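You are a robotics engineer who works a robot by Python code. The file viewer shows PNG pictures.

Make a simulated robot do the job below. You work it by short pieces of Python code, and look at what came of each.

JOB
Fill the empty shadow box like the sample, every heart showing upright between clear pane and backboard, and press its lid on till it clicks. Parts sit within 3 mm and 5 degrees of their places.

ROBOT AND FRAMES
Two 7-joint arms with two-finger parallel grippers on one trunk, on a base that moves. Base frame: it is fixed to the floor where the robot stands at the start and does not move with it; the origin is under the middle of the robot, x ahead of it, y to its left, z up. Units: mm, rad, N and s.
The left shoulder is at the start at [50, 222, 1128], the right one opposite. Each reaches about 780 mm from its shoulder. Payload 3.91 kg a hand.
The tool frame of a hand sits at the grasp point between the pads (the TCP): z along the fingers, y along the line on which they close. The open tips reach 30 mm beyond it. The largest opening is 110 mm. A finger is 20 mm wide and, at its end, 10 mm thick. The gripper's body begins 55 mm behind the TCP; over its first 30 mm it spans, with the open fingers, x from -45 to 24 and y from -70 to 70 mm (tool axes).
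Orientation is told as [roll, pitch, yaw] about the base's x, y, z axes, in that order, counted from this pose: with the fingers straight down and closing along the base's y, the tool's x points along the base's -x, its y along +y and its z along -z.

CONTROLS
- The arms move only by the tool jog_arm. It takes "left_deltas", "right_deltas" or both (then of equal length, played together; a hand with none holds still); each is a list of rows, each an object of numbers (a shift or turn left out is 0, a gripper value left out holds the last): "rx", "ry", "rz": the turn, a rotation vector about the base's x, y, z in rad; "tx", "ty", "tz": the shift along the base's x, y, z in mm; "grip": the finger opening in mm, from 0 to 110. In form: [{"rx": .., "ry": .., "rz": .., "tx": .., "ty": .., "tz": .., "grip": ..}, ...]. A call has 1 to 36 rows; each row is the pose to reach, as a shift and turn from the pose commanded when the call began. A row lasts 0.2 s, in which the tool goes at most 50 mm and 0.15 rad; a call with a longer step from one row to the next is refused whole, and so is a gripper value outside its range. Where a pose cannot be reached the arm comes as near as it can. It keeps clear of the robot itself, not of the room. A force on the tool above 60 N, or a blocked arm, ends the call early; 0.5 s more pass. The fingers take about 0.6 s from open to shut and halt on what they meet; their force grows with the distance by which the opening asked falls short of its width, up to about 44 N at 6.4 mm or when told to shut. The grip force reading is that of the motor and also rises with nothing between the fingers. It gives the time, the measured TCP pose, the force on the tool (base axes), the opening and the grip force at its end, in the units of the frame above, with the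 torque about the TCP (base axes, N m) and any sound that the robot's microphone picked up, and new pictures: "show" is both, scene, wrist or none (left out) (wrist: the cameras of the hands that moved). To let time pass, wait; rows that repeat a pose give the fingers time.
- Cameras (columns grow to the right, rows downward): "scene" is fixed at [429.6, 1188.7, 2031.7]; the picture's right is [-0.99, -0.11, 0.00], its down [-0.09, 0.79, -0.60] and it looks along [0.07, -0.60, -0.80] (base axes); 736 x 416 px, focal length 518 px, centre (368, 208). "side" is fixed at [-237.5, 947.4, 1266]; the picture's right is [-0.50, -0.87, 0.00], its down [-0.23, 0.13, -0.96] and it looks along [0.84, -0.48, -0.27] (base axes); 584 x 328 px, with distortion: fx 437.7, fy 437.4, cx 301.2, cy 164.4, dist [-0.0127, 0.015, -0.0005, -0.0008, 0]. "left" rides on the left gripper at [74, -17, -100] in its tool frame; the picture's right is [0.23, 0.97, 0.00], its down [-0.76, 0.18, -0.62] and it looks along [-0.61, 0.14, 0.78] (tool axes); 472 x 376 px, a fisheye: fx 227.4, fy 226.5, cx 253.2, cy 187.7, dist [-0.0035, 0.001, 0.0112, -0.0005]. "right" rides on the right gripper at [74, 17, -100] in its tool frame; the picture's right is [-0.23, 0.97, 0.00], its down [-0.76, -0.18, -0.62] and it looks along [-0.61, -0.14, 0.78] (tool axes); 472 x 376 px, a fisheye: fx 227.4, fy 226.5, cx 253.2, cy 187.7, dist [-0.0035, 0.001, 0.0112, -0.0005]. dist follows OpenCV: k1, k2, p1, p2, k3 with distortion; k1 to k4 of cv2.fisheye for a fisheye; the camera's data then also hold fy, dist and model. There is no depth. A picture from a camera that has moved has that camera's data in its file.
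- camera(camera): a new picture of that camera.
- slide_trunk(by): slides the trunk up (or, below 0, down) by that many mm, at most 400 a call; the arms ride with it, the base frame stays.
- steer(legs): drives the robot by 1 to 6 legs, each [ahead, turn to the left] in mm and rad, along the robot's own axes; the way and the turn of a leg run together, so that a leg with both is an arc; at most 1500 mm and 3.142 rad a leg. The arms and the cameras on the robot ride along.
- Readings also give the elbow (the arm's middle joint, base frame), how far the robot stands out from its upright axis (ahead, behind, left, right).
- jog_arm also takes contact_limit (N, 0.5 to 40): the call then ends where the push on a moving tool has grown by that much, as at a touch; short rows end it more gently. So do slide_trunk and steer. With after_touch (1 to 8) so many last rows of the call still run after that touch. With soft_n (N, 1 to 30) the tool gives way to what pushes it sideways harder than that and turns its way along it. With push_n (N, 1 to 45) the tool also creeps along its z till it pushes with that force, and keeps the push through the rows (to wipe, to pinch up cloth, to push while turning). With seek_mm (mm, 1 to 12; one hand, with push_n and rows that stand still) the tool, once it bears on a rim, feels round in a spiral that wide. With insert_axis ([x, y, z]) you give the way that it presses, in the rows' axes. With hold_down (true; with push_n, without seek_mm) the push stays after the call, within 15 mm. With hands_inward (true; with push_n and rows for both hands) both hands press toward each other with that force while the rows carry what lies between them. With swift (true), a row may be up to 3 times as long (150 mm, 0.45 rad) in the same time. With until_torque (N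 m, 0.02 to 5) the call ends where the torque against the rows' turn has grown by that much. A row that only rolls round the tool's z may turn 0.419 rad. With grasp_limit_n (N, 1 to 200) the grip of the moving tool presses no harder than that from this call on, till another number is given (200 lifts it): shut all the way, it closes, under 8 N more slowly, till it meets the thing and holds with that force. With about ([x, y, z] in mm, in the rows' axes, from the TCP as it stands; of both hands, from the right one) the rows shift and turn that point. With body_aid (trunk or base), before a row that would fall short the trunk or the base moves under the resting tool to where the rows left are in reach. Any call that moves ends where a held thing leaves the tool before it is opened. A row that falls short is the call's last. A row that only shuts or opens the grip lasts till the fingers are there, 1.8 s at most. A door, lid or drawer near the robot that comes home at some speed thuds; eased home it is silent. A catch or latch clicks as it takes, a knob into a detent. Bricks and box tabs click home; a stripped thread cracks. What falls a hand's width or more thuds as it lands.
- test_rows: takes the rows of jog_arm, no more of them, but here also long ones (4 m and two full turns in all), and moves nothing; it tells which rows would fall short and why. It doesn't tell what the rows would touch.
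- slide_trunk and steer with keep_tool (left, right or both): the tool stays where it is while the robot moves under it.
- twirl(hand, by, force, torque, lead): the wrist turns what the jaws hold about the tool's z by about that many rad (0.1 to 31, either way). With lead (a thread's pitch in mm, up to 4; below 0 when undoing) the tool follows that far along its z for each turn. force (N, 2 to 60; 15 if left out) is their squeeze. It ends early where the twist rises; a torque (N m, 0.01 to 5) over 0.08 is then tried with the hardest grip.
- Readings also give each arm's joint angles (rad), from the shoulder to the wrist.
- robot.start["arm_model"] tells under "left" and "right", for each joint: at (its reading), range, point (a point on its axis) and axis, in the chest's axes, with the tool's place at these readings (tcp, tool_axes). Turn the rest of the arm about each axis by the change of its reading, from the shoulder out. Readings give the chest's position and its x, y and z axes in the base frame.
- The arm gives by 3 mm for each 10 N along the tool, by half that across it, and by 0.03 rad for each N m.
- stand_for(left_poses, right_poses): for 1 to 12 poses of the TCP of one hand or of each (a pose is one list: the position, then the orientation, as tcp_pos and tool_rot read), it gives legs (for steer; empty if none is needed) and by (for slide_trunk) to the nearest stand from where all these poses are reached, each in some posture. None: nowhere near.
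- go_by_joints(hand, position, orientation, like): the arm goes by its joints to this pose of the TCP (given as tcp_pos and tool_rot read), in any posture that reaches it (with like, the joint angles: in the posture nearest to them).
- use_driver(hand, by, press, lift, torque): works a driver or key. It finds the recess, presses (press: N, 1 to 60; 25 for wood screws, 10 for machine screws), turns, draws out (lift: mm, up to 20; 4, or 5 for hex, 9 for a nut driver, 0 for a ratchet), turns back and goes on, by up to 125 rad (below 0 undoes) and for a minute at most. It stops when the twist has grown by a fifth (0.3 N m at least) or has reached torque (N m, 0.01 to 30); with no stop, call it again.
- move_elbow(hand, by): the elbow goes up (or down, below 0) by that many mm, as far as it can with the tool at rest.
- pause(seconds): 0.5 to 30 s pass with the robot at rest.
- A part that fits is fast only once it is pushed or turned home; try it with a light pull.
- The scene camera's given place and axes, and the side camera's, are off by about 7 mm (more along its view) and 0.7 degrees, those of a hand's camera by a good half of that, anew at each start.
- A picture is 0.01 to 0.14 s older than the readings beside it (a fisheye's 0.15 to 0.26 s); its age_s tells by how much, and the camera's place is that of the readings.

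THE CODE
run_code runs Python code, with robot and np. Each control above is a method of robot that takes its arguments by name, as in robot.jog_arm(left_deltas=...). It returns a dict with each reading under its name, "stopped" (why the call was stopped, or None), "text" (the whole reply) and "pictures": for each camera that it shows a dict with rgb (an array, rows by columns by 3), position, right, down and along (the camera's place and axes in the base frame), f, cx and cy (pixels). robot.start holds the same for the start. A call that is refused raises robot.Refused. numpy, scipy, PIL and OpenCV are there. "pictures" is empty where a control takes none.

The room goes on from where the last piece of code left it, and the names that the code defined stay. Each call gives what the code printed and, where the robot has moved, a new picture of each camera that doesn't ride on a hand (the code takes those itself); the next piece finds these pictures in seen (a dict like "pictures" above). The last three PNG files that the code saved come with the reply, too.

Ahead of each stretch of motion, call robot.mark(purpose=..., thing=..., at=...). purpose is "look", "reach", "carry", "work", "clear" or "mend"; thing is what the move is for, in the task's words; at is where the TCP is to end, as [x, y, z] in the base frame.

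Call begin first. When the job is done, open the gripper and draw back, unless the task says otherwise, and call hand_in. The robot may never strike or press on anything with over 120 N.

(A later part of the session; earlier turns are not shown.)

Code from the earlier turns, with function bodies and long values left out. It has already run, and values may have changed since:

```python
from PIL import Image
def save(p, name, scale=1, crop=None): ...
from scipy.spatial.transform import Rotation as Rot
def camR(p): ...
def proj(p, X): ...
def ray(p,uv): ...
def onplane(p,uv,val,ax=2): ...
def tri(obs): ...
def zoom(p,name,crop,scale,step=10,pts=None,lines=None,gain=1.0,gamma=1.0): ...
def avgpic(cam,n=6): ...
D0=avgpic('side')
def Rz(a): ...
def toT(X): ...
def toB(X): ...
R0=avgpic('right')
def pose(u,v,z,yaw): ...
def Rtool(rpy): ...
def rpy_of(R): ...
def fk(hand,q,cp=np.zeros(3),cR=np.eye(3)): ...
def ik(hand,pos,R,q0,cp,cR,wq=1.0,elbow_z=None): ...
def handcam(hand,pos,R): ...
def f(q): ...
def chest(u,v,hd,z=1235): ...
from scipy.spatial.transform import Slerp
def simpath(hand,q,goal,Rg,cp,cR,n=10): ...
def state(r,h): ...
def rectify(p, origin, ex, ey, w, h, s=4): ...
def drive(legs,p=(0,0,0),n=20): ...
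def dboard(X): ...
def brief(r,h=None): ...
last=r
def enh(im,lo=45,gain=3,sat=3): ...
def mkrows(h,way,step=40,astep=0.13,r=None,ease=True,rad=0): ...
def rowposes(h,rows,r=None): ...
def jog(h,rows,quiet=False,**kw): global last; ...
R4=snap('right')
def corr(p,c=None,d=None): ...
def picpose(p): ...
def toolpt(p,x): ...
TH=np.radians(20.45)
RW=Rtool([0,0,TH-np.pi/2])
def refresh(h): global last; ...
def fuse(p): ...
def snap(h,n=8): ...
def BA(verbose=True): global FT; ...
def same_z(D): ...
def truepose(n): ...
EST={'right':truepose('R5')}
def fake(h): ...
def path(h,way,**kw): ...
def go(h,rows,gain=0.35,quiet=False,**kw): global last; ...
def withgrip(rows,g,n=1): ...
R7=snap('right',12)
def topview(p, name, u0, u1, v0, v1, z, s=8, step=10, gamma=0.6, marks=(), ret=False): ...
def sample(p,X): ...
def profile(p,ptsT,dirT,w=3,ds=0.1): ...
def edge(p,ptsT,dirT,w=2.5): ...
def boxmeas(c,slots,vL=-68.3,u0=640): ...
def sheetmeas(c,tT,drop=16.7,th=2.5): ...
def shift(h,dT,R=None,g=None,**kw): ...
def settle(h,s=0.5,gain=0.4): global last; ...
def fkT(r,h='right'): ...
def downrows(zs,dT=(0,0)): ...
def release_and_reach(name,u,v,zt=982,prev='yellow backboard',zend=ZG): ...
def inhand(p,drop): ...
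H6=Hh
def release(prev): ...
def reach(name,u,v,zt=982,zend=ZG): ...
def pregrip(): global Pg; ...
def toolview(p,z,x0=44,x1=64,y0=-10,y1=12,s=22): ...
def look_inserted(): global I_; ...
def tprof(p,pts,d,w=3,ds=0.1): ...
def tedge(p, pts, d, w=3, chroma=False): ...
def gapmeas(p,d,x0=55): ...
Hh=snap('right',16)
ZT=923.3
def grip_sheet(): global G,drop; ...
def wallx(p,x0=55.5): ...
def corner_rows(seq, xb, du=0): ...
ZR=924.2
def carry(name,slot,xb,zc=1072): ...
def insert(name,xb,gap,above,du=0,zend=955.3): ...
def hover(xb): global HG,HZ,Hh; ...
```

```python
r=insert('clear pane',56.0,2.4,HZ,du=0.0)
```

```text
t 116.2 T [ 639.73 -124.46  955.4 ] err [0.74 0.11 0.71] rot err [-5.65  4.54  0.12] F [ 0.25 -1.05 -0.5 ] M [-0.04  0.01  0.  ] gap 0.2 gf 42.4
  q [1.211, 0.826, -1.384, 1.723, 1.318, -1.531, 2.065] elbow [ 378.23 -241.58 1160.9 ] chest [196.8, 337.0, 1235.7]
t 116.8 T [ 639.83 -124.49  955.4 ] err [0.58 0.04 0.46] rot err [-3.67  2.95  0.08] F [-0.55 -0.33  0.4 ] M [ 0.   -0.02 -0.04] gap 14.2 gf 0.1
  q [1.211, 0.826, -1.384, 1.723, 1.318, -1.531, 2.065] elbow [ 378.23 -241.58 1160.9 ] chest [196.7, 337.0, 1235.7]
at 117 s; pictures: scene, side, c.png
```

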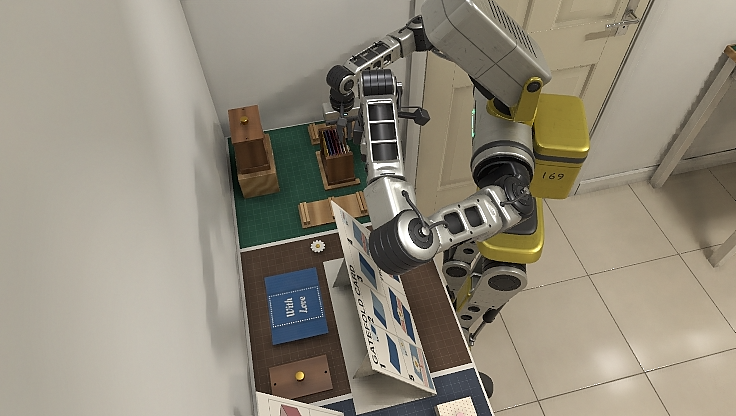

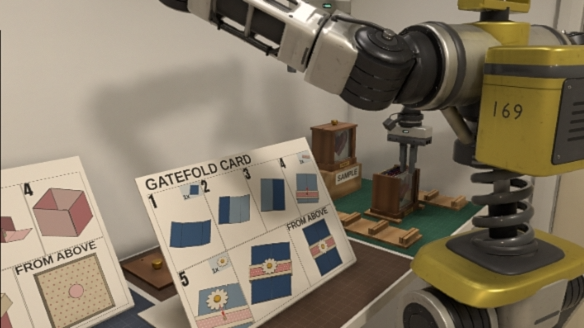

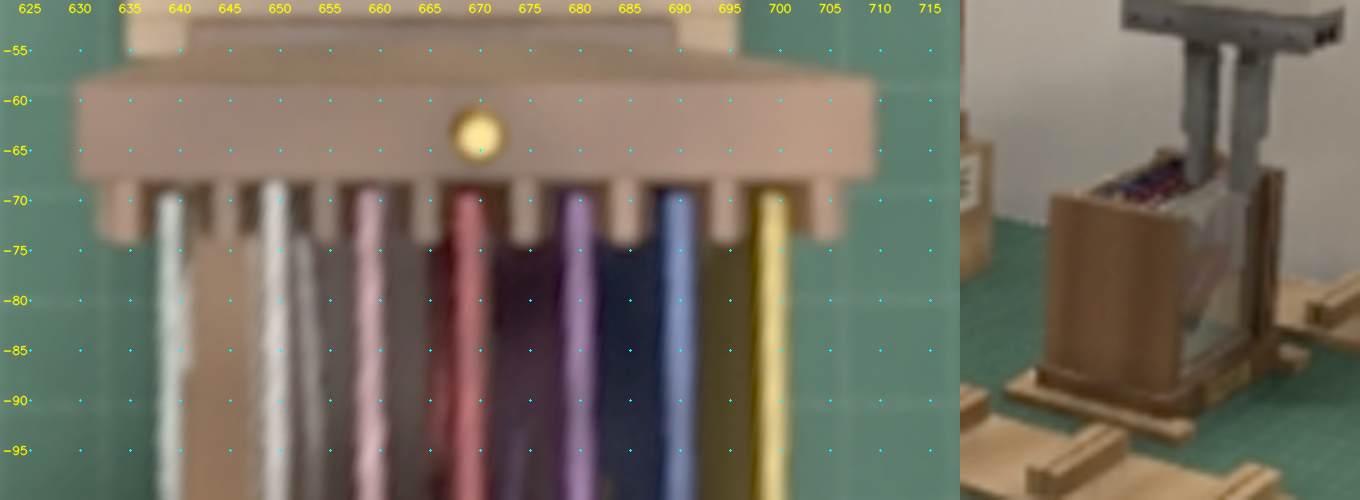

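```python
a=[]
for p,cr in ((R4,(0,20,160,180)),(R7,(0,0,160,160))):
    zoom(p,'t.png',cr,5,step=20,gamma=0.8); a.append(np.array(Image.open('t.png')))
Image.fromarray(np.hstack(a)).save('a.png')
Dn=avgpic('side',6); Dn['hand']='side'; Sn=avgpic('scene',6); Sn['hand']='scene'; Ln=snap('left',8)
a=[]
for p,cr in ((Dn,(384,168,584,328)),(Sn,(400,190,600,350))):
    zoom(p,'t.png',cr,4,step=20,gamma=0.8); a.append(np.array(Image.open('t.png')))
Image.fromarray(np.hstack(a)).save('b.png')
import os; os.remove('t.png')
zoom(Ln,'c.png',(0,0,472,250),3,step=20,gamma=0.8)
print(last['text'])
```

```text
time_s: 116.8
left_tcp_pos: [505.0, 483.2, 1249.3]
left_tool_rot: [-0.002, 0.001, -0.025]
left_ft_force: [0.1, 0.2, 0.4]
left_mean force: [-0.02, 0.12, 0.01]
left_wrist_torque: [-0.04, 0.01, 0.0]
left_finger_gap: 110.2
left_gripper_force: 0.0
left_joint angles: [2.192, 0.805, -1.513, 2.073, -0.939, 1.785, -1.787]
left_elbow: [436.0, 755.4, 1366.1]
right_tcp_pos: [643.0, 106.9, 955.4]
right_tool_rot: [-0.002, -0.005, -1.212]
right_ft_force: [-0.4, -0.5, 0.4]
right_mean force: [-0.16, 0.11, -0.21]
right_wrist_torque: [0.01, -0.02, -0.04]
right_finger_gap: 14.2
right_gripper_force: 0.1
right_joint angles: [1.211, 0.826, -1.384, 1.723, 1.318, -1.531, 2.065]
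right_elbow: [438.8, -94.2, 1160.9]
right joints allow a turn about the tool's z of: [0.873, -5.061]
trunk travel left (down, up): [-477.0, 6.0]
robot x, y, heading: [195.5, 339.2, -0.025]
stands out: [513.0, 293.0, 483.0, 494.0]
chest position: [196.7, 337.0, 1235.7]
chest axes: [[0.9997, -0.0256, 0.0], [0.0256, 0.9997, 0.0], [0.0, 0.0, 1.0]]
stops so far: 1
at 117 s; pictures: a.png, b.png, c.png
```

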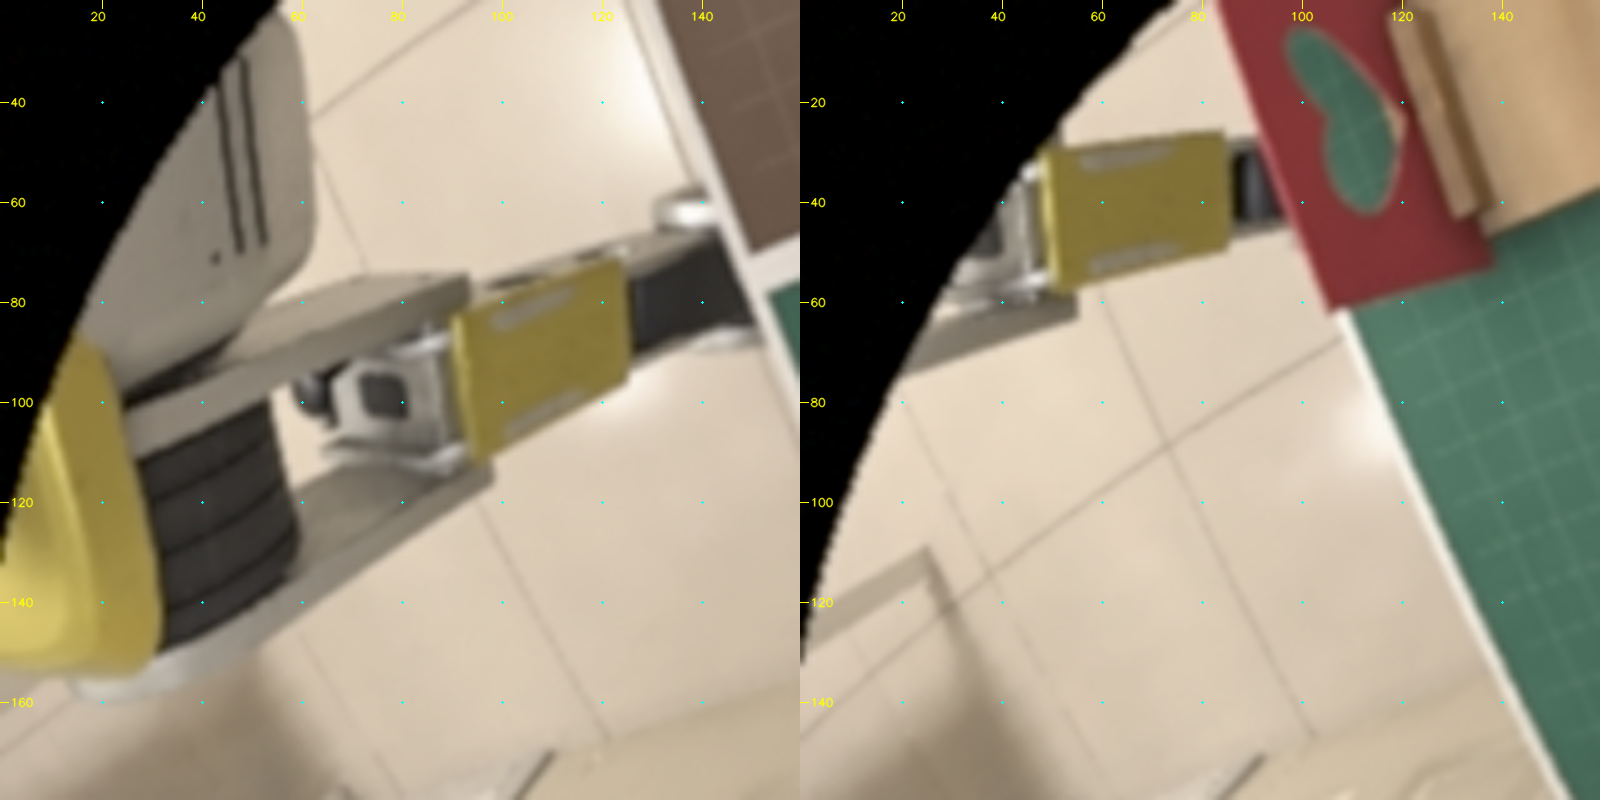

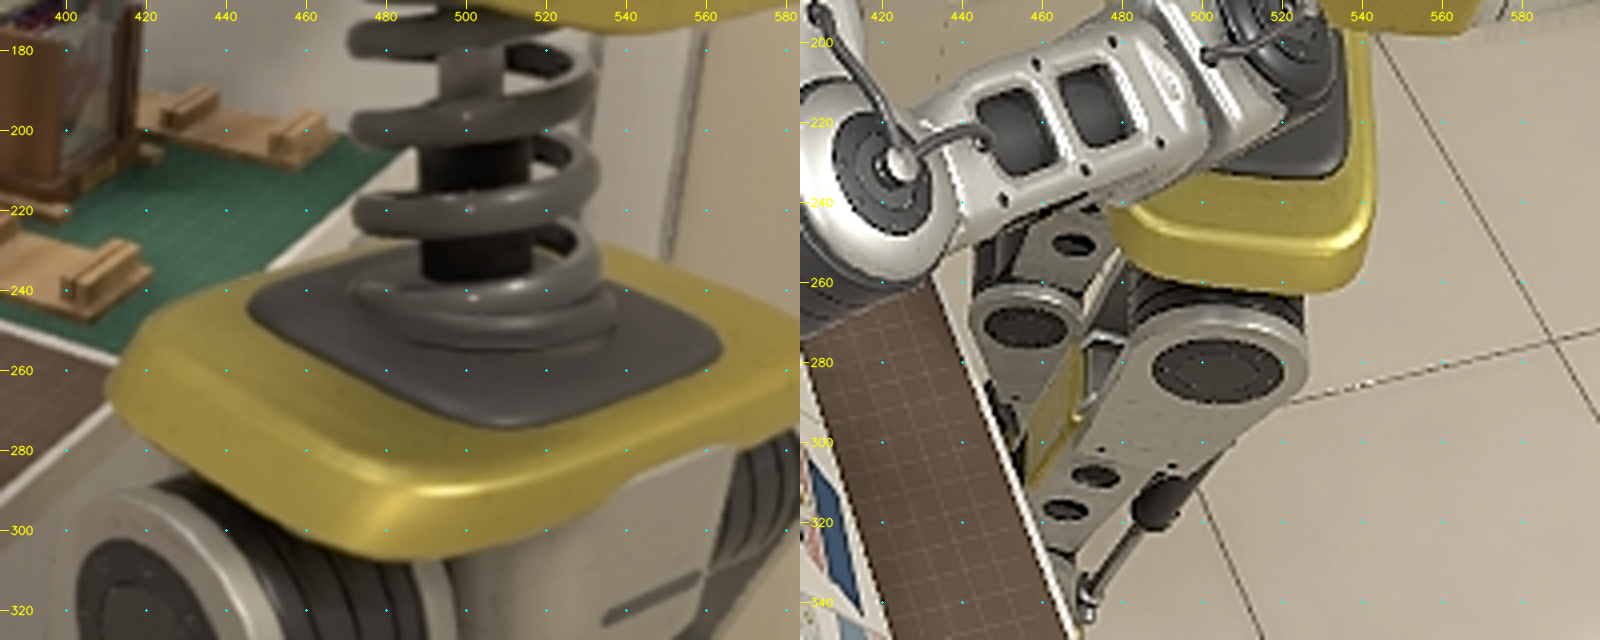

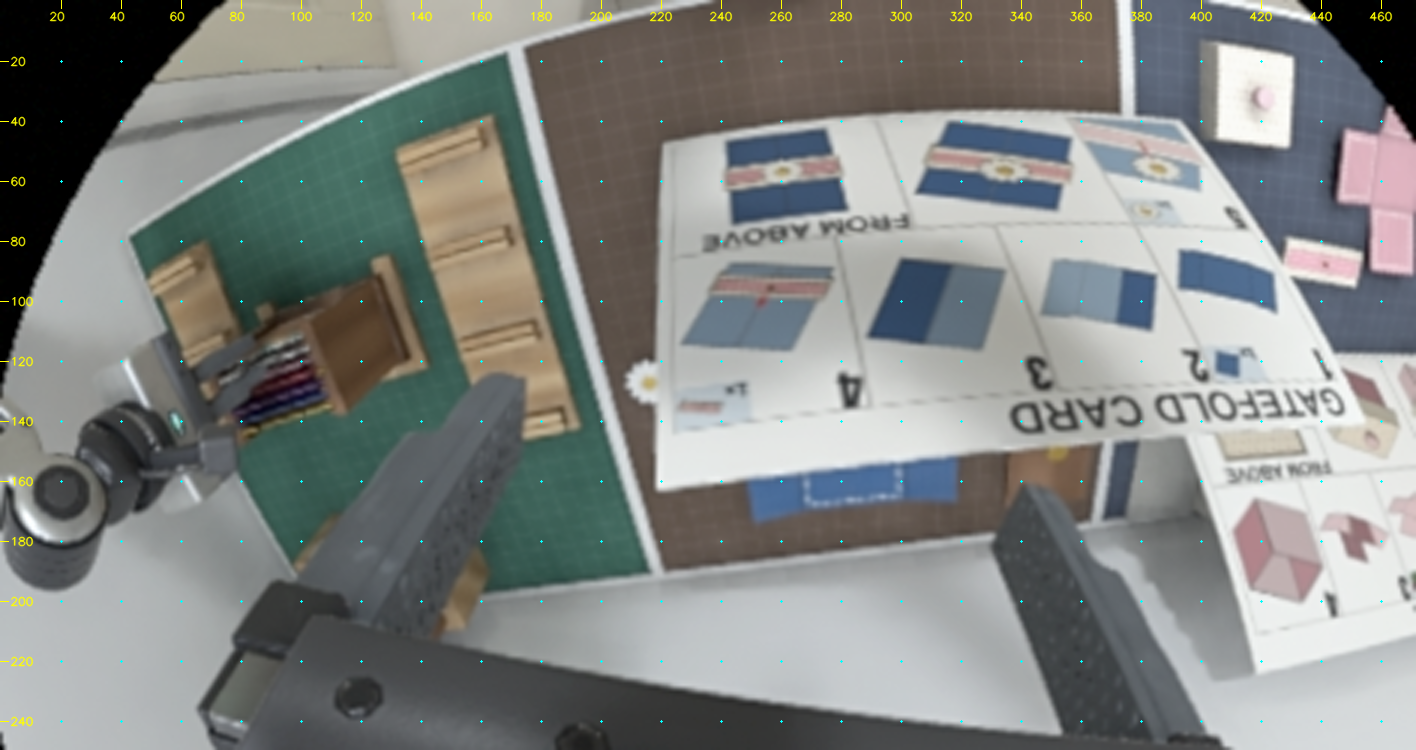

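```python
rx,ry,rh=last['robot x, y, heading']
def toRob(X): return Rz(-rh)@(np.array(X)-[rx,ry,0])
cR4,cR7,cD,cS,cL=corr(R4),corr(R7),corr(Dn),corr(Sn),corr(Ln)
T_={'plate top outer':[(cR4,(95.5,112.5)),(cR7,(51.5,58))],
'plate low outer':[(cR4,(125.5,95.5)),(cR7,(85.5,49.3))],
'plate low inner':[(cR4,(124,70.7)),(cR7,(84.5,25.7))],
'side plate end':[(cR4,(98,116)),(cR7,(55,63))],
'hip cap':[(cD,(419,326)),(cS,(504,282))],
'pelvis FL':[(cD,(410,266)),(cS,(479,250))],
'pelvis BL':[(cD,(482,306)),(cS,(535,261))],
}
for k,o in T_.items():
    X,e=tri(o); print(k,toRob(X),e)
for k,o in {'b2TR':[(cD,(79,156)),(cL,(418,224)),(cS,(256,391))],'b2BR':[(cD,(134,305)),(cS,(343,412))],'bTL':[(cD,(134.3,177.5)),(cL,(454,141))],'bTR':[(cD,(304.7,136.5)),(cL,(218,163))],'knob':[(cD,(156.5,260)),(cS,(299.3,375)),(cL,(352.5,150))]}.items():
    X,e=tri(o); print(k,toT(X),e)
print('b2 base',toT(onplane(cD,(134,305),803)))
print('right knee cap',[toRob(onplane(cS,(456,271),z)) for z in (480,520,560)])
print('table back',toT(onplane(cL,(218,191.5),800)),toT(onplane(cL,(366,175.5),800)),'front',toT(onplane(cL,(171,14),800)))
# table underside from the start picture of the right hand
cR0=corr(R0)
def onT(p,uv,val,ax):
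    d=toT(ray(p,uv)); o=toT(p['position']); return o+d*(val-o[ax])/d[ax]
print('edge top/bottom',onT(cR0,(420,174),477,0),onT(cR0,(420,156),477,0))
for uv in ((420,143),(420,120)): print([onT(cR0,uv,u,0) for u in (500,520,540)])
print([onT(cD,(380,328),u,0) for u in (500,520)], [onT(corr(D0),(451,246),u,0) for u in (500,520)],onT(corr(D0),(487,212),477,0))
zoom(Dn,'a.png',(115,245,185,295),12,gamma=0.7,step=5)
Image.fromarray(np.hstack([topview(cS,'',800,980,455,575,z,4,10,ret=True) for z in (808.5,826.8)])).save('b.png')
zoom(H6,'c.png',(400,60,472,215),6,gamma=0.7)
```

```text
plate top outer [  38.66 -158.69  725.46] [array([ 0.5, -0.5]), array([-0.5,  0.4])]
plate low outer [  53.26 -158.77  605.9 ] [array([ 0.4, -0.3]), array([-0.4,  0.3])]
plate low inner [ 52.84 -92.15 604.72] [array([ 0.2, -0.2]), array([-0.2,  0.2])]
side plate end [  31.49 -174.13  708.95] [array([ 0.6, -0.5]), array([-0.6,  0.5])]
hip cap [-24.41 168.95 860.74] [array([ 0.2, -0.1]), array([-0.1,  0.1])]
pelvis FL [ 49.82 120.78 915.21] [array([ 2.1, -1.3]), array([-0.7,  1.5])]
pelvis BL [-92.24 127.65 918.42] [array([-2.6,  1.5]), array([ 0.8, -1.4])]
b2TR [ 958.57  614.72 1064.14] [array([-0.4, -0.4]), array([-0.6,  0.3]), array([0.8, 0.4])]
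b2BR [807.98 614.93 803.26] [array([ 0.6, -0.3]), array([-0. ,  0.5])]
bTL [ 738.33  626.21 1065.72] [array([0.2, 0.2]), array([0.1, 0.2])]
bTR [ 736.08  206.85 1065.84] [array([-0.2, -0.1]), array([-0.3, -0.3])]
knob [889.4  514.38 826.98] [array([0.1, 0.1]), array([0.3, 0.2]), array([-0.1,  0.3])]
b2 base [808.24 615.95 803.  ]
right knee cap [array([ 58.89, -77.91, 480.  ]), array([ 63.  , -53.68, 520.  ]), array([ 67.11, -29.44, 560.  ])]
table back [1000.01  107.1   800.  ] [1005.8   585.76  800.  ] front [474.1  111.43 800.  ]
edge top/bottom [477.   -11.26 802.01] [477.    -4.11 772.3 ]
[array([500.  ,  14.58, 751.76]), array([520.  ,  25.64, 752.46]), array([540.  ,  36.7 , 753.17])]
[array([500.  ,  27.69, 711.32]), array([520.  ,  39.41, 709.97]), array([540.  ,  51.14, 708.62])]
[array([500.  , 241.15, 687.61]), array([520.  , 203.63, 657.56])] [array([ 500.  , -138.2 ,  736.32]), array([ 520.  , -195.39,  708.8 ])] [ 477.   -356.06  775.41]
at 117 s; pictures: a.png, b.png, c.png
```

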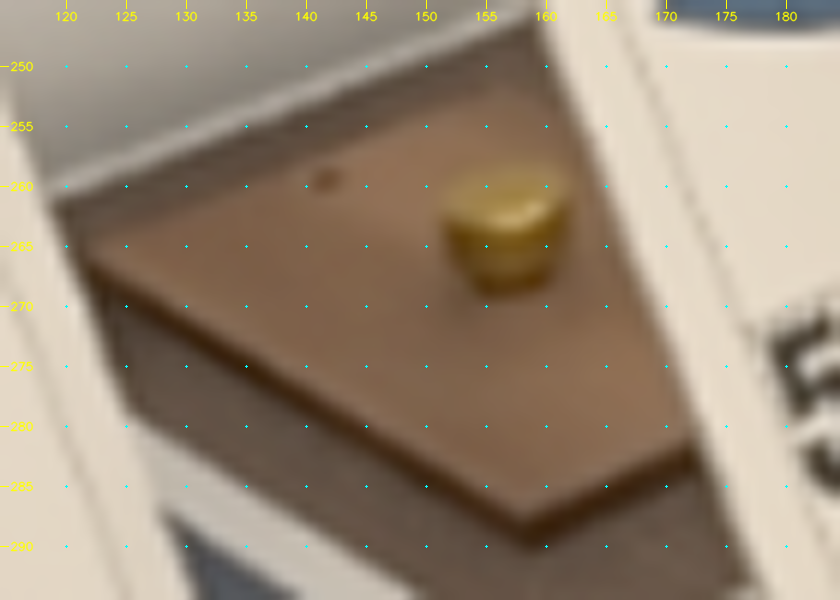

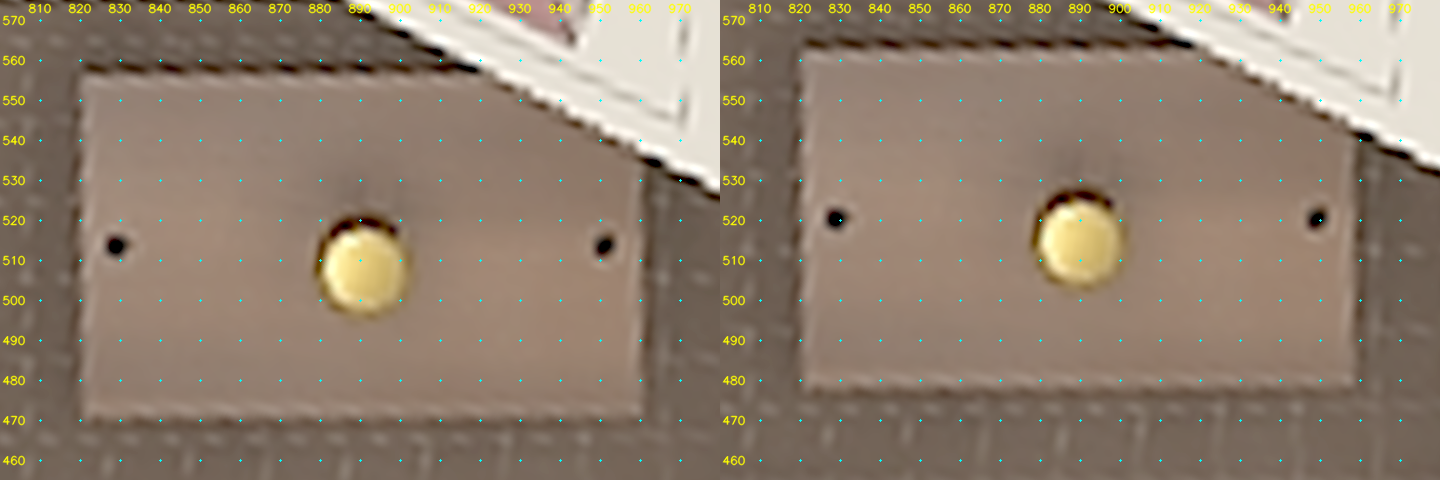

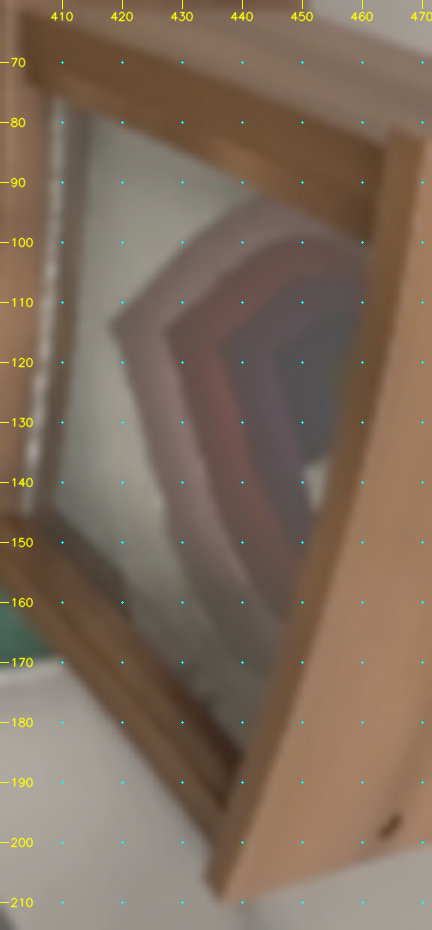

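```python
dh=-np.radians(21)
cp2=np.array(last['chest position']); cR2=Rz(rh+dh)
ql=np.array(last['left_joint angles'])
RL=Rtool([0,0,TH])
def segd(a,b,c,d):
    A=np.linspace(a,b,40)[:,None]; B=np.linspace(c,d,60)[None]; return np.linalg.norm(A-B,axis=2).min()
e1=(toB([737,207,1066]),toB([738,626,1066])); e2=(toB([808,615,803]),toB([958,615,1064]))
def rep(o,tag):
    q,e,er,P=o[-1]; print(tag,q,'err',round(max(x[1] for x in o),1),'elbow',toT(P[3]),'fore-b1',round(min(min(segd(x[3][3],x[3][5],*e1),segd(x[3][4],x[3][5],*e1)) for x in o)),'upper',round(min(segd(x[3][1],x[3][3],*e1) for x in o))); return q
t,R,P=fk('left',ql,cp2,cR2); print(toT(t),toT(P[1]),toT(P[3]))
q=rep(simpath('left',ql,toB([880,514,1160]),RL,cp2,cR2),'above')
q=rep(simpath('left',q,toB([890,514,950]),RL,cp2,cR2),'mid')
q=rep(simpath('left',q,toB([890,514,841]),RL,cp2,cR2),'grasp'); qg=q
_,_,P=fk('left',qg,cp2,cR2); Sh,E,W=P[1],P[3],P[5]; ax=(W-Sh)/np.linalg.norm(W-Sh)
for a in np.radians([-60,-40,-20,0,20,40,60]):
    e=Sh+Rot.from_rotvec(ax*a).apply(E-Sh); print('  swivel',round(np.degrees(a)),toT(e),round(segd(e,W,*e1)))
q=rep(simpath('left',q,toB([890,514,1130]),RL,cp2,cR2),'lift')
q=rep(simpath('left',q,toB([670,-124,1130]),RW,cp2,cR2,20),'over')
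q=rep(simpath('left',q,toB([670,-124,962]),RW,cp2,cR2),'place')
Rwatch=Rtool([0,-0.95,TH-0.1])
t=toT(EST['right'][0])
rowsR=path('right',[(toB([t[0]-10,t[1],995]),None,None),(toB([560,-124,995]),Slerp([0,1],Rot.from_matrix([RW,Rwatch]))(0.5).as_matrix(),60),(toB([520,-124,955]),Rwatch,100)],step=30,astep=0.135,rad=20)
print(len(rowsR),robot.test_rows(right_deltas=rowsR)['text'])
t,R,q,cp,cR=state(last,'right')
for p,R in rowposes('right',rowsR,fake('right')):
    q,e,er,P=ik('right',p,R,q,cp,cR,3); print(toT(p),q,round(e,1),toT(P[3]),'cam',toT(p+R@[100,20,-110]))
q,e,er,P=ik('right',p,R,q,cp2,cR2,3); print(q,e,toT(P[3]))
```

```text
[ 630.6   152.04 1248.32] [ 489.89  375.83 1235.7 ] [ 757.49  401.22 1365.11]
above [ 1.44  1.87 -1.11  1.64 -1.51  1.91 -2.61] err 35.5 elbow [ 636.3   635.15 1253.62] fore-b1 191 upper 191
mid [ 1.31  1.83 -1.7   1.61 -1.52  1.18 -2.63] err 0.0 elbow [ 648.01  628.51 1248.08] fore-b1 130 upper 203
grasp [ 1.18  1.62 -1.96  1.42 -1.4   0.81 -2.66] err 0.0 elbow [ 693.6   593.61 1227.07] fore-b1 83 upper 167
  swivel -60 [ 614.41  590.59 1070.24] 13
  swivel -40 [ 634.62  611.52 1123.88] 19
  swivel -20 [ 662.13  612.57 1178.35] 53
  swivel 0 [ 693.6   593.61 1227.07] 83
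  swivel 20 [ 725.25  556.93 1264.17] 104
  swivel 40 [ 753.26  506.95 1285.18] 118
  swivel 60 [ 774.24  449.69 1287.56] 124
lift [ 1.41  1.87 -1.19  1.63 -1.51  1.8  -2.63] err 0.0 elbow [ 636.22  635.13 1254.55] fore-b1 93 upper 179
over [ 1.63 -0.01 -1.34  0.96 -1.66  1.79 -2.99] err 0.0 elbow [ 691.59  157.14 1257.9 ] fore-b1 168 upper 164
place [ 1.37  0.   -1.52  0.96 -1.76  1.5  -3.  ] err 0.0 elbow [ 690.5   162.89 1177.27] fore-b1 128 upper 128
16 every row is in reach
[ 636.01 -124.52  968.82] [ 1.23  0.84 -1.37  1.75  1.34 -1.56  2.08] 0.0 [ 374.95 -246.92 1168.29] cam [ 655.84  -24.2  1078.56]
[ 628.35 -124.5   990.17] [ 1.26  0.87 -1.35  1.8   1.37 -1.6   2.09] 0.0 [ 369.02 -251.25 1176.89] cam [ 647.46  -23.81 1099.69]
[ 618.55 -124.44  995.  ] [ 1.27  0.92 -1.36  1.91  1.3  -1.58  2.05] 0.0 [ 356.9  -256.31 1180.69] cam [ 621.51  -16.5  1099.12]
[ 608.13 -124.36  995.  ] [ 1.26  0.97 -1.38  2.01  1.23 -1.55  2.  ] 0.0 [ 343.34 -260.78 1182.66] cam [ 594.65  -11.19 1092.52]
[ 597.7  -124.28  995.  ] [ 1.25  1.02 -1.4   2.1   1.14 -1.52  1.96] 0.0 [ 328.86 -264.72 1184.58] cam [ 567.73   -7.95 1084.82]
[ 587.28 -124.2   995.  ] [ 1.24  1.07 -1.42  2.2   1.05 -1.49  1.91] 0.0 [ 313.27 -268.06 1186.54] cam [ 541.01   -6.83 1076.14]
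[ 576.85 -124.13  995.  ] [ 1.22  1.13 -1.44  2.28  0.96 -1.44  1.85] 0.0 [ 296.36 -270.69 1188.68] cam [ 514.78   -7.87 1066.63]
[ 566.48 -124.05  994.94] [ 1.2   1.19 -1.47  2.36  0.85 -1.39  1.8 ] 0.0 [ 277.99 -272.44 1191.19] cam [ 489.33  -11.03 1056.38]
[ 557.94 -124.    992.39] [ 1.17  1.25 -1.5   2.42  0.73 -1.33  1.74] 0.0 [ 259.88 -272.95 1193.18] cam [ 466.7   -16.29 1043.12]
[ 551.72 -124.    986.72] [ 1.13  1.3  -1.54  2.46  0.59 -1.25  1.68] 0.0 [ 243.21 -272.34 1194.5 ] cam [ 447.6   -23.58 1026.38]
[ 545.74 -124.    980.74] [ 1.09  1.36 -1.59  2.49  0.43 -1.15  1.64] 0.0 [ 226.61 -270.92 1196.76] cam [ 430.15  -32.73 1009.17]
[ 539.75 -124.    974.75] [ 1.04  1.41 -1.63  2.5   0.27 -1.05  1.6 ] 0.0 [ 210.6  -268.8  1200.24] cam [414.29 -43.61 991.98]
[ 533.77 -124.    968.77] [ 0.99  1.46 -1.67  2.5   0.1  -0.94  1.58] 0.0 [ 196.08 -266.19 1204.71] cam [400.19 -56.04 974.99]
[ 527.78 -124.    962.78] [ 0.94  1.5  -1.71  2.49 -0.09 -0.83  1.58] 0.0 [ 183.81 -263.45 1209.65] cam [387.98 -69.8  958.38]
[ 521.8 -124.   956.8] [ 0.89  1.54 -1.75  2.46 -0.3  -0.73  1.62] 0.0 [ 174.18 -260.92 1214.4 ] cam [377.76 -84.7  942.33]
[ 520. -124.  955.] [ 0.88  1.55 -1.76  2.45 -0.36 -0.7   1.64] 0.0 [ 171.82 -260.24 1215.69] cam [375.09 -89.35 937.64]
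[ 1.2   1.05 -1.85  2.23  0.05 -0.64  1.29] 0.03916631095375599 [ 129.26 -235.14 1171.25]
at 117 s; pictures: scene, side
```

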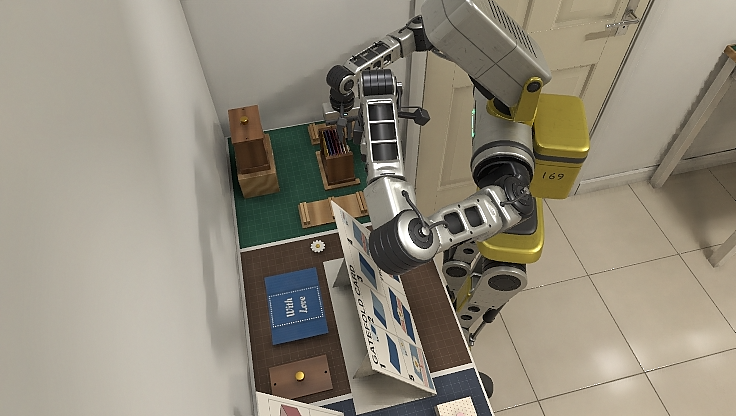

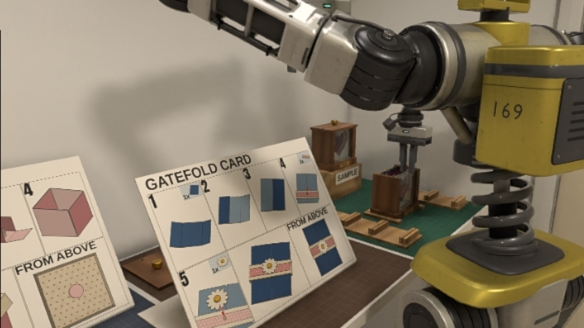

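```python
Rwatch=Rtool([0,-0.92,TH+0.08])
t=toT(EST['right'][0])
rowsR=path('right',[(toB([t[0]-6,t[1],995]),None,None),(toB([565,-128,995]),Slerp([0,1],Rot.from_matrix([RW,Rwatch]))(0.5).as_matrix(),60),(toB([525,-128,950]),Rwatch,105)],step=30,astep=0.14,rad=20)
tr=robot.test_rows(right_deltas=rowsR)['text']; print(len(rowsR),tr)
for (p,R),w in zip(rowposes('right',rowsR,fake('right')),rowsR):
    g=w.get('grip',14)/2+10; a=[toT(p+R@[sx*10,sy*g,30]) for sx in(1,-1) for sy in(1,-1)]; print(toT(p),min(a,key=lambda x:x[2]))
if tr=='every row is in reach':
    robot.mark(purpose='clear',thing='filled shadow box',at=[float(x) for x in toB([525,-128,950])])
    r=go('right',rowsR)
    W1=snap('right',12); save(W1['rgb'][::-1,::-1],'a.png',2.4)
```

```text
16 every row is in reach
[ 637.28 -124.52  969.57] [ 654.25 -114.57  939.54]
[ 631.42 -124.65  991.06] [ 613.95 -115.19  960.86]
[ 622.  -125.1  995. ] [ 602.02 -119.61  963.24]
[ 611.79 -125.62  995.  ] [ 589.93 -124.83  961.62]
[ 601.57 -126.14  995.  ] [ 578.61 -130.68  960.03]
[ 591.36 -126.66  995.  ] [ 568.18 -137.08  958.58]
[ 581.14 -127.18  995.  ] [ 558.73 -143.88  957.37]
[ 570.98 -127.69  994.92] [ 550.38 -150.92  956.43]
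[ 562.67 -127.98  991.92] [ 544.98 -157.8   953.04]
[ 556.55 -128.    985.49] [ 542.86 -164.27  946.77]
[ 550.6 -128.   978.8] [ 541.94 -170.43  940.86]
[ 544.64 -128.    972.1 ] [ 542.   -176.08  935.65]
[ 538.69 -128.    965.4 ] [ 542.95 -181.04  931.18]
[ 532.74 -128.    958.71] [ 544.65 -185.13  927.48]
[ 526.79 -128.    952.01] [ 546.96 -188.19  924.59]
[ 525. -128.  950.] [537.76 -64.28 923.87]
t 120.6 T [ 525.82 -127.98  949.7 ] err [ 0.82  0.02 -0.3 ] rot err [3.85 5.36 3.62] F [-0.44 -0.05  0.6 ] M [ 0.01 -0.01  0.01] gap 106.1 gf 0.1
  q [0.826, 1.588, -1.635, 2.358, -0.232, -0.414, 1.454] elbow [ 160.99 -256.62 1223.  ] chest [196.7, 337.0, 1235.7]
at 121 s; pictures: scene, side, a.png
```

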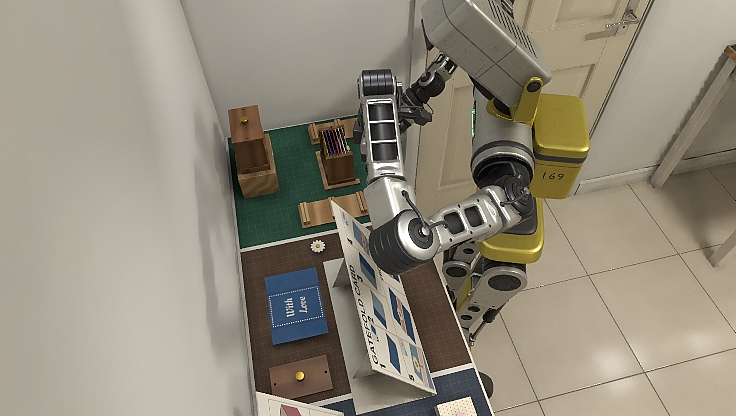

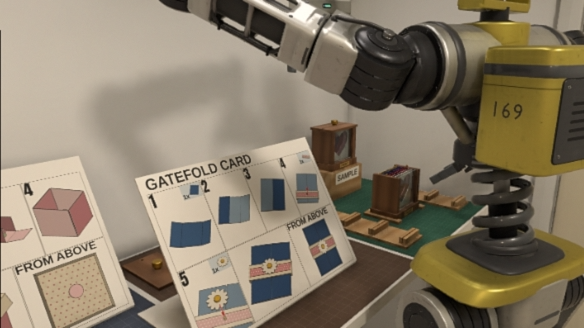

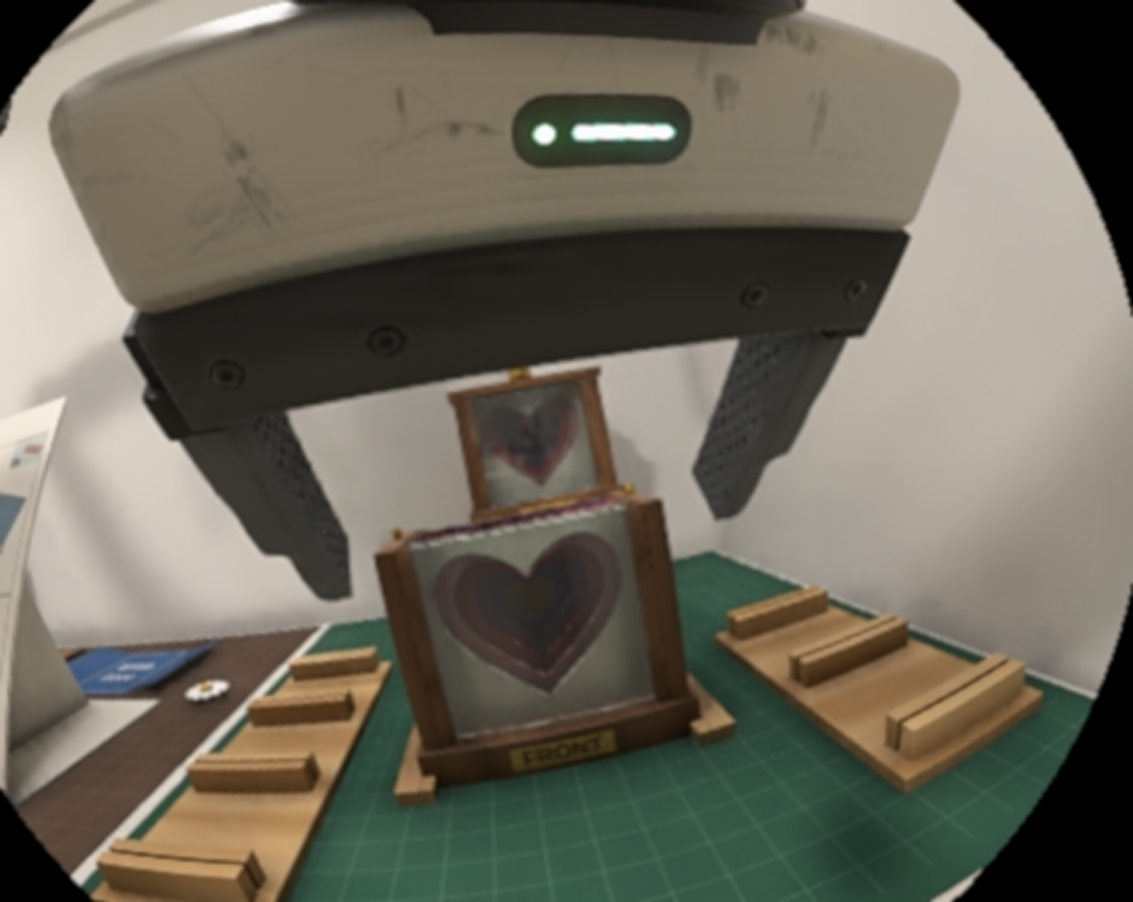

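```python
robot.mark(purpose='reach',thing='lid',at=[float(x) for x in toB([890,514,842])])
r=robot.steer(legs=[[0,float(dh)]],keep_tool='right'); last=r; brief(r)
for h in ('left','right'): EST[h]=(np.array(r[h+'_tcp_pos']),Rtool(r[h+'_tool_rot']))
RB=Rtool([0,0,TH+np.pi/2]); RP=Rtool([0,0,TH])
t,R,q,cp,cR=state(last,'left')
sl=Slerp([0,1],Rot.from_matrix([R,RB]))
rowsL=path('left',[(toB([800,230,1170]),sl(0.42).as_matrix(),None),(toB([870,440,1130]),sl(0.85).as_matrix(),None),(toB([888,512,1030]),RB,70)],step=38,astep=0.14,rad=40)
print(len(rowsL),robot.test_rows(left_deltas=rowsL)['text'])
def simrows(rows):
    t,R,q,cp,cR=state(last,'left')
    for p,R in rowposes('left',rows,fake('left')):
        q,e,er,P=ik('left',p,R,q,cp,cR,3)
        body=[p+R@np.array(a) for a in [(0,65,30),(0,-65,30),(-45,75,-55),(-45,-75,-55),(24,75,-55),(24,-75,-55),(115,-25,-110)]]
        print(toT(p).round(),q,round(e,1),toT(P[3]).round(),'fore',round(min(segd(P[3],P[5],*e1),segd(P[4],P[5],*e1))),'hand b1',round(min(segd(b,b+[0,0,100],*e1) for b in body)),'b2',round(min(segd(b,b+[0,0,100],*e2) for b in body)),'umax',round(max(toT(b)[0] for b in body)))
simrows(rowsL)
```

```text
time_s: 124.4
left_tcp_pos: [536.5, 364.3, 1247.4]
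left_tool_rot: [0.001, -0.003, -0.395]
left_ft_force: [0.7, -1.1, 0.5]
left_wrist_torque: [-0.01, -0.01, 0.04]
left_finger_gap: 110.2
left_gripper_force: 0.0
left_joint angles: [2.187, 0.803, -1.503, 2.07, -0.939, 1.792, -1.787]
left_elbow: [568.3, 637.8, 1363.9]
right_tcp_pos: [535.5, 62.7, 949.9]
right_tool_rot: [0.005, -0.916, 0.429]
right_ft_force: [-0.2, 0.4, 0.2]
right_wrist_torque: [-0.01, 0.02, -0.02]
right_finger_gap: 106.1
right_gripper_force: 0.0
right_joint angles: [1.196, 1.073, -1.789, 2.142, 0.405, -0.431, 0.869]
right_elbow: [198.9, -176.9, 1169.0]
trunk travel left (down, up): [-476.0, 6.0]
robot x, y, heading: [195.4, 335.1, -0.396]
chest position: [197.0, 338.3, 1233.5]
stops so far: 1
left T tcp [ 629.97  153.89 1247.4 ] elbow [ 755.33  399.05 1363.9 ]
right T tcp [ 523.66 -128.35  949.9 ] elbow [ 124.56 -235.24 1169.  ]
19 every row is in reach
[ 642.  159. 1242.] [ 2.18  0.84 -1.52  2.08 -0.96  1.8  -1.76] 0.0 [ 760.  412. 1357.] fore 292 hand b1 156 b2 512 umax 724
[ 666.  170. 1231.] [ 2.17  0.92 -1.56  2.09 -1.    1.8  -1.7 ] 0.0 [ 762.  431. 1345.] fore 280 hand b1 140 b2 487 umax 743
[ 690.  181. 1220.] [ 2.16  0.99 -1.6   2.08 -1.06  1.81 -1.65] 0.0 [ 763.  449. 1333.] fore 268 hand b1 126 b2 464 umax 761
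[ 713.  191. 1209.] [ 2.15  1.06 -1.63  2.07 -1.11  1.81 -1.6 ] 0.0 [ 762.  465. 1322.] fore 257 hand b1 114 b2 442 umax 777
[ 737.  202. 1199.] [ 2.13  1.11 -1.67  2.05 -1.16  1.82 -1.56] 0.0 [ 760.  479. 1311.] fore 246 hand b1 103 b2 421 umax 792
[ 761.  213. 1188.] [ 2.11  1.16 -1.7   2.01 -1.22  1.81 -1.51] 0.0 [ 758.  491. 1302.] fore 236 hand b1 95 b2 401 umax 806
[ 784.  224. 1177.] [ 2.1   1.21 -1.72  1.97 -1.26  1.81 -1.47] 0.0 [ 755.  502. 1293.] fore 228 hand b1 90 b2 380 umax 839
[ 801.  243. 1169.] [ 2.09  1.27 -1.74  1.96 -1.3   1.82 -1.42] 0.0 [ 749.  517. 1284.] fore 218 hand b1 86 b2 355 umax 865
[ 813.  269. 1163.] [ 2.1   1.36 -1.75  1.96 -1.34  1.84 -1.36] 0.0 [ 740.  537. 1272.] fore 206 hand b1 83 b2 330 umax 884
[ 823.  298. 1157.] [ 2.11  1.44 -1.75  1.96 -1.37  1.87 -1.3 ] 0.0 [ 728.  556. 1260.] fore 194 hand b1 80 b2 305 umax 900
[ 832.  327. 1152.] [ 2.11  1.53 -1.75  1.95 -1.41  1.89 -1.26] 0.0 [ 715.  573. 1247.] fore 183 hand b1 77 b2 283 umax 914
[ 842.  355. 1146.] [ 2.11  1.6  -1.75  1.93 -1.45  1.92 -1.22] 0.0 [ 702.  587. 1236.] fore 174 hand b1 76 b2 263 umax 927
[ 851.  384. 1141.] [ 2.11  1.67 -1.74  1.9  -1.5   1.94 -1.18] 0.0 [ 689.  599. 1226.] fore 167 hand b1 75 b2 246 umax 939
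[ 861.  413. 1135.] [ 2.11  1.72 -1.73  1.86 -1.54  1.95 -1.15] 0.0 [ 678.  609. 1217.] fore 163 hand b1 76 b2 229 umax 948
[ 869.  439. 1122.] [ 2.1   1.78 -1.74  1.82 -1.59  1.94 -1.12] 0.0 [ 666.  617. 1209.] fore 160 hand b1 75 b2 195 umax 955
[ 876.  463. 1098.] [ 2.08  1.84 -1.77  1.79 -1.64  1.88 -1.11] 0.0 [ 653.  625. 1201.] fore 157 hand b1 75 b2 155 umax 959
[ 881.  484. 1069.] [ 2.05  1.89 -1.82  1.75 -1.68  1.8  -1.08] 0.0 [ 641.  631. 1195.] fore 148 hand b1 79 b2 113 umax 961
[ 886.  506. 1039.] [ 2.04  1.92 -1.88  1.7  -1.71  1.72 -1.06] 0.0 [ 632.  636. 1190.] fore 136 hand b1 78 b2 73 umax 963
[ 888.  512. 1030.] [ 2.03  1.93 -1.9   1.68 -1.72  1.69 -1.05] 0.0 [ 630.  637. 1189.] fore 132 hand b1 78 b2 62 umax 963
at 124 s; pictures: scene, side
```

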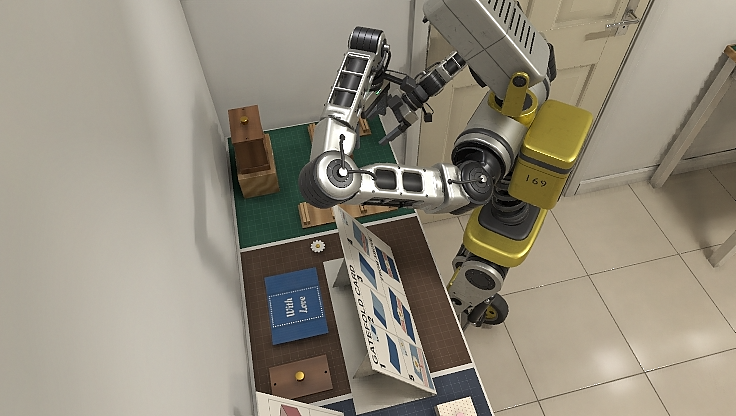

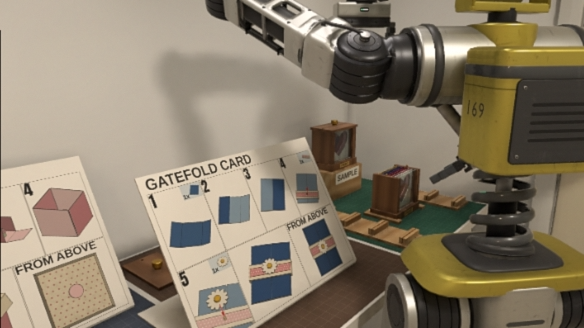

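```python
r=go('left',rowsL)
L5=snap('left',10); save(L5,'a.png',2.4)
t,R,q,cp,cR=state(last,'left')
_,_,P=fk('left',q,cp,cR); Sh,E,W=P[1],P[3],P[5]; ax=(W-Sh)/np.linalg.norm(W-Sh)
for a in np.radians([0,20,40,60,80]):
    e=Sh+Rot.from_rotvec(ax*a).apply(E-Sh); print('  swivel',round(np.degrees(a)),toT(e),round(segd(e,W,*e1)))
simrows(path('left',[(toB([890,514,842]),RB,45)],step=38))
```

```text
t 128.7 T [ 891.03  511.1  1030.5 ] err [ 3.03 -0.9   0.5 ] rot err [-0.   -2.05  1.3 ] F [-0.49  0.4  -0.3 ] M [0.03 0.02 0.  ] gap 70.1 gf 0.1
  q [2.016, 1.923, -1.897, 1.676, -1.71, 1.677, -1.052] elbow [ 627.84  635.6  1192.  ] chest [196.9, 338.1, 1233.9]
  !! the trunk leant on something, up to 21 N
  swivel 0 [ 631.26  636.28 1191.57] 137
  swivel 20 [ 633.48  636.95 1262.46] 177
  swivel 40 [ 643.3   614.58 1329.06] 202
  swivel 60 [ 659.55  571.88 1383.31] 214
  swivel 80 [ 680.27  514.   1418.69] 217
[ 889.  512. 1014.] [ 2.01  1.93 -1.94  1.67 -1.72  1.63 -1.05] 0.0 [ 629.  637. 1191.] fore 128 hand b1 76 b2 59 umax 964
[889. 512. 982.] [ 1.99  1.93 -2.04  1.66 -1.72  1.52 -1.05] 0.0 [ 629.  637. 1190.] fore 115 hand b1 76 b2 58 umax 964
[889. 513. 949.] [ 1.99  1.91 -2.14  1.62 -1.72  1.4  -1.06] 0.0 [ 633.  635. 1190.] fore 101 hand b1 77 b2 58 umax 964
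[890. 513. 917.] [ 1.98  1.88 -2.26  1.58 -1.7   1.28 -1.06] 0.0 [ 640.  631. 1192.] fore 88 hand b1 77 b2 57 umax 965
[890. 513. 884.] [ 1.99  1.82 -2.4   1.53 -1.66  1.14 -1.06] 0.0 [ 652.  624. 1196.] fore 76 hand b1 82 b2 59 umax 965
[890. 514. 852.] [ 1.97  1.73 -2.57  1.46 -1.57  0.97 -1.07] 0.0 [ 672.  612. 1204.] fore 71 hand b1 97 b2 66 umax 965
[890. 514. 842.] [ 1.89  1.68 -2.57  1.43 -1.5   0.89 -1.07] 0.0 [ 683.  604. 1212.] fore 74 hand b1 104 b2 69 umax 965
at 129 s; pictures: scene, side, a.png
```

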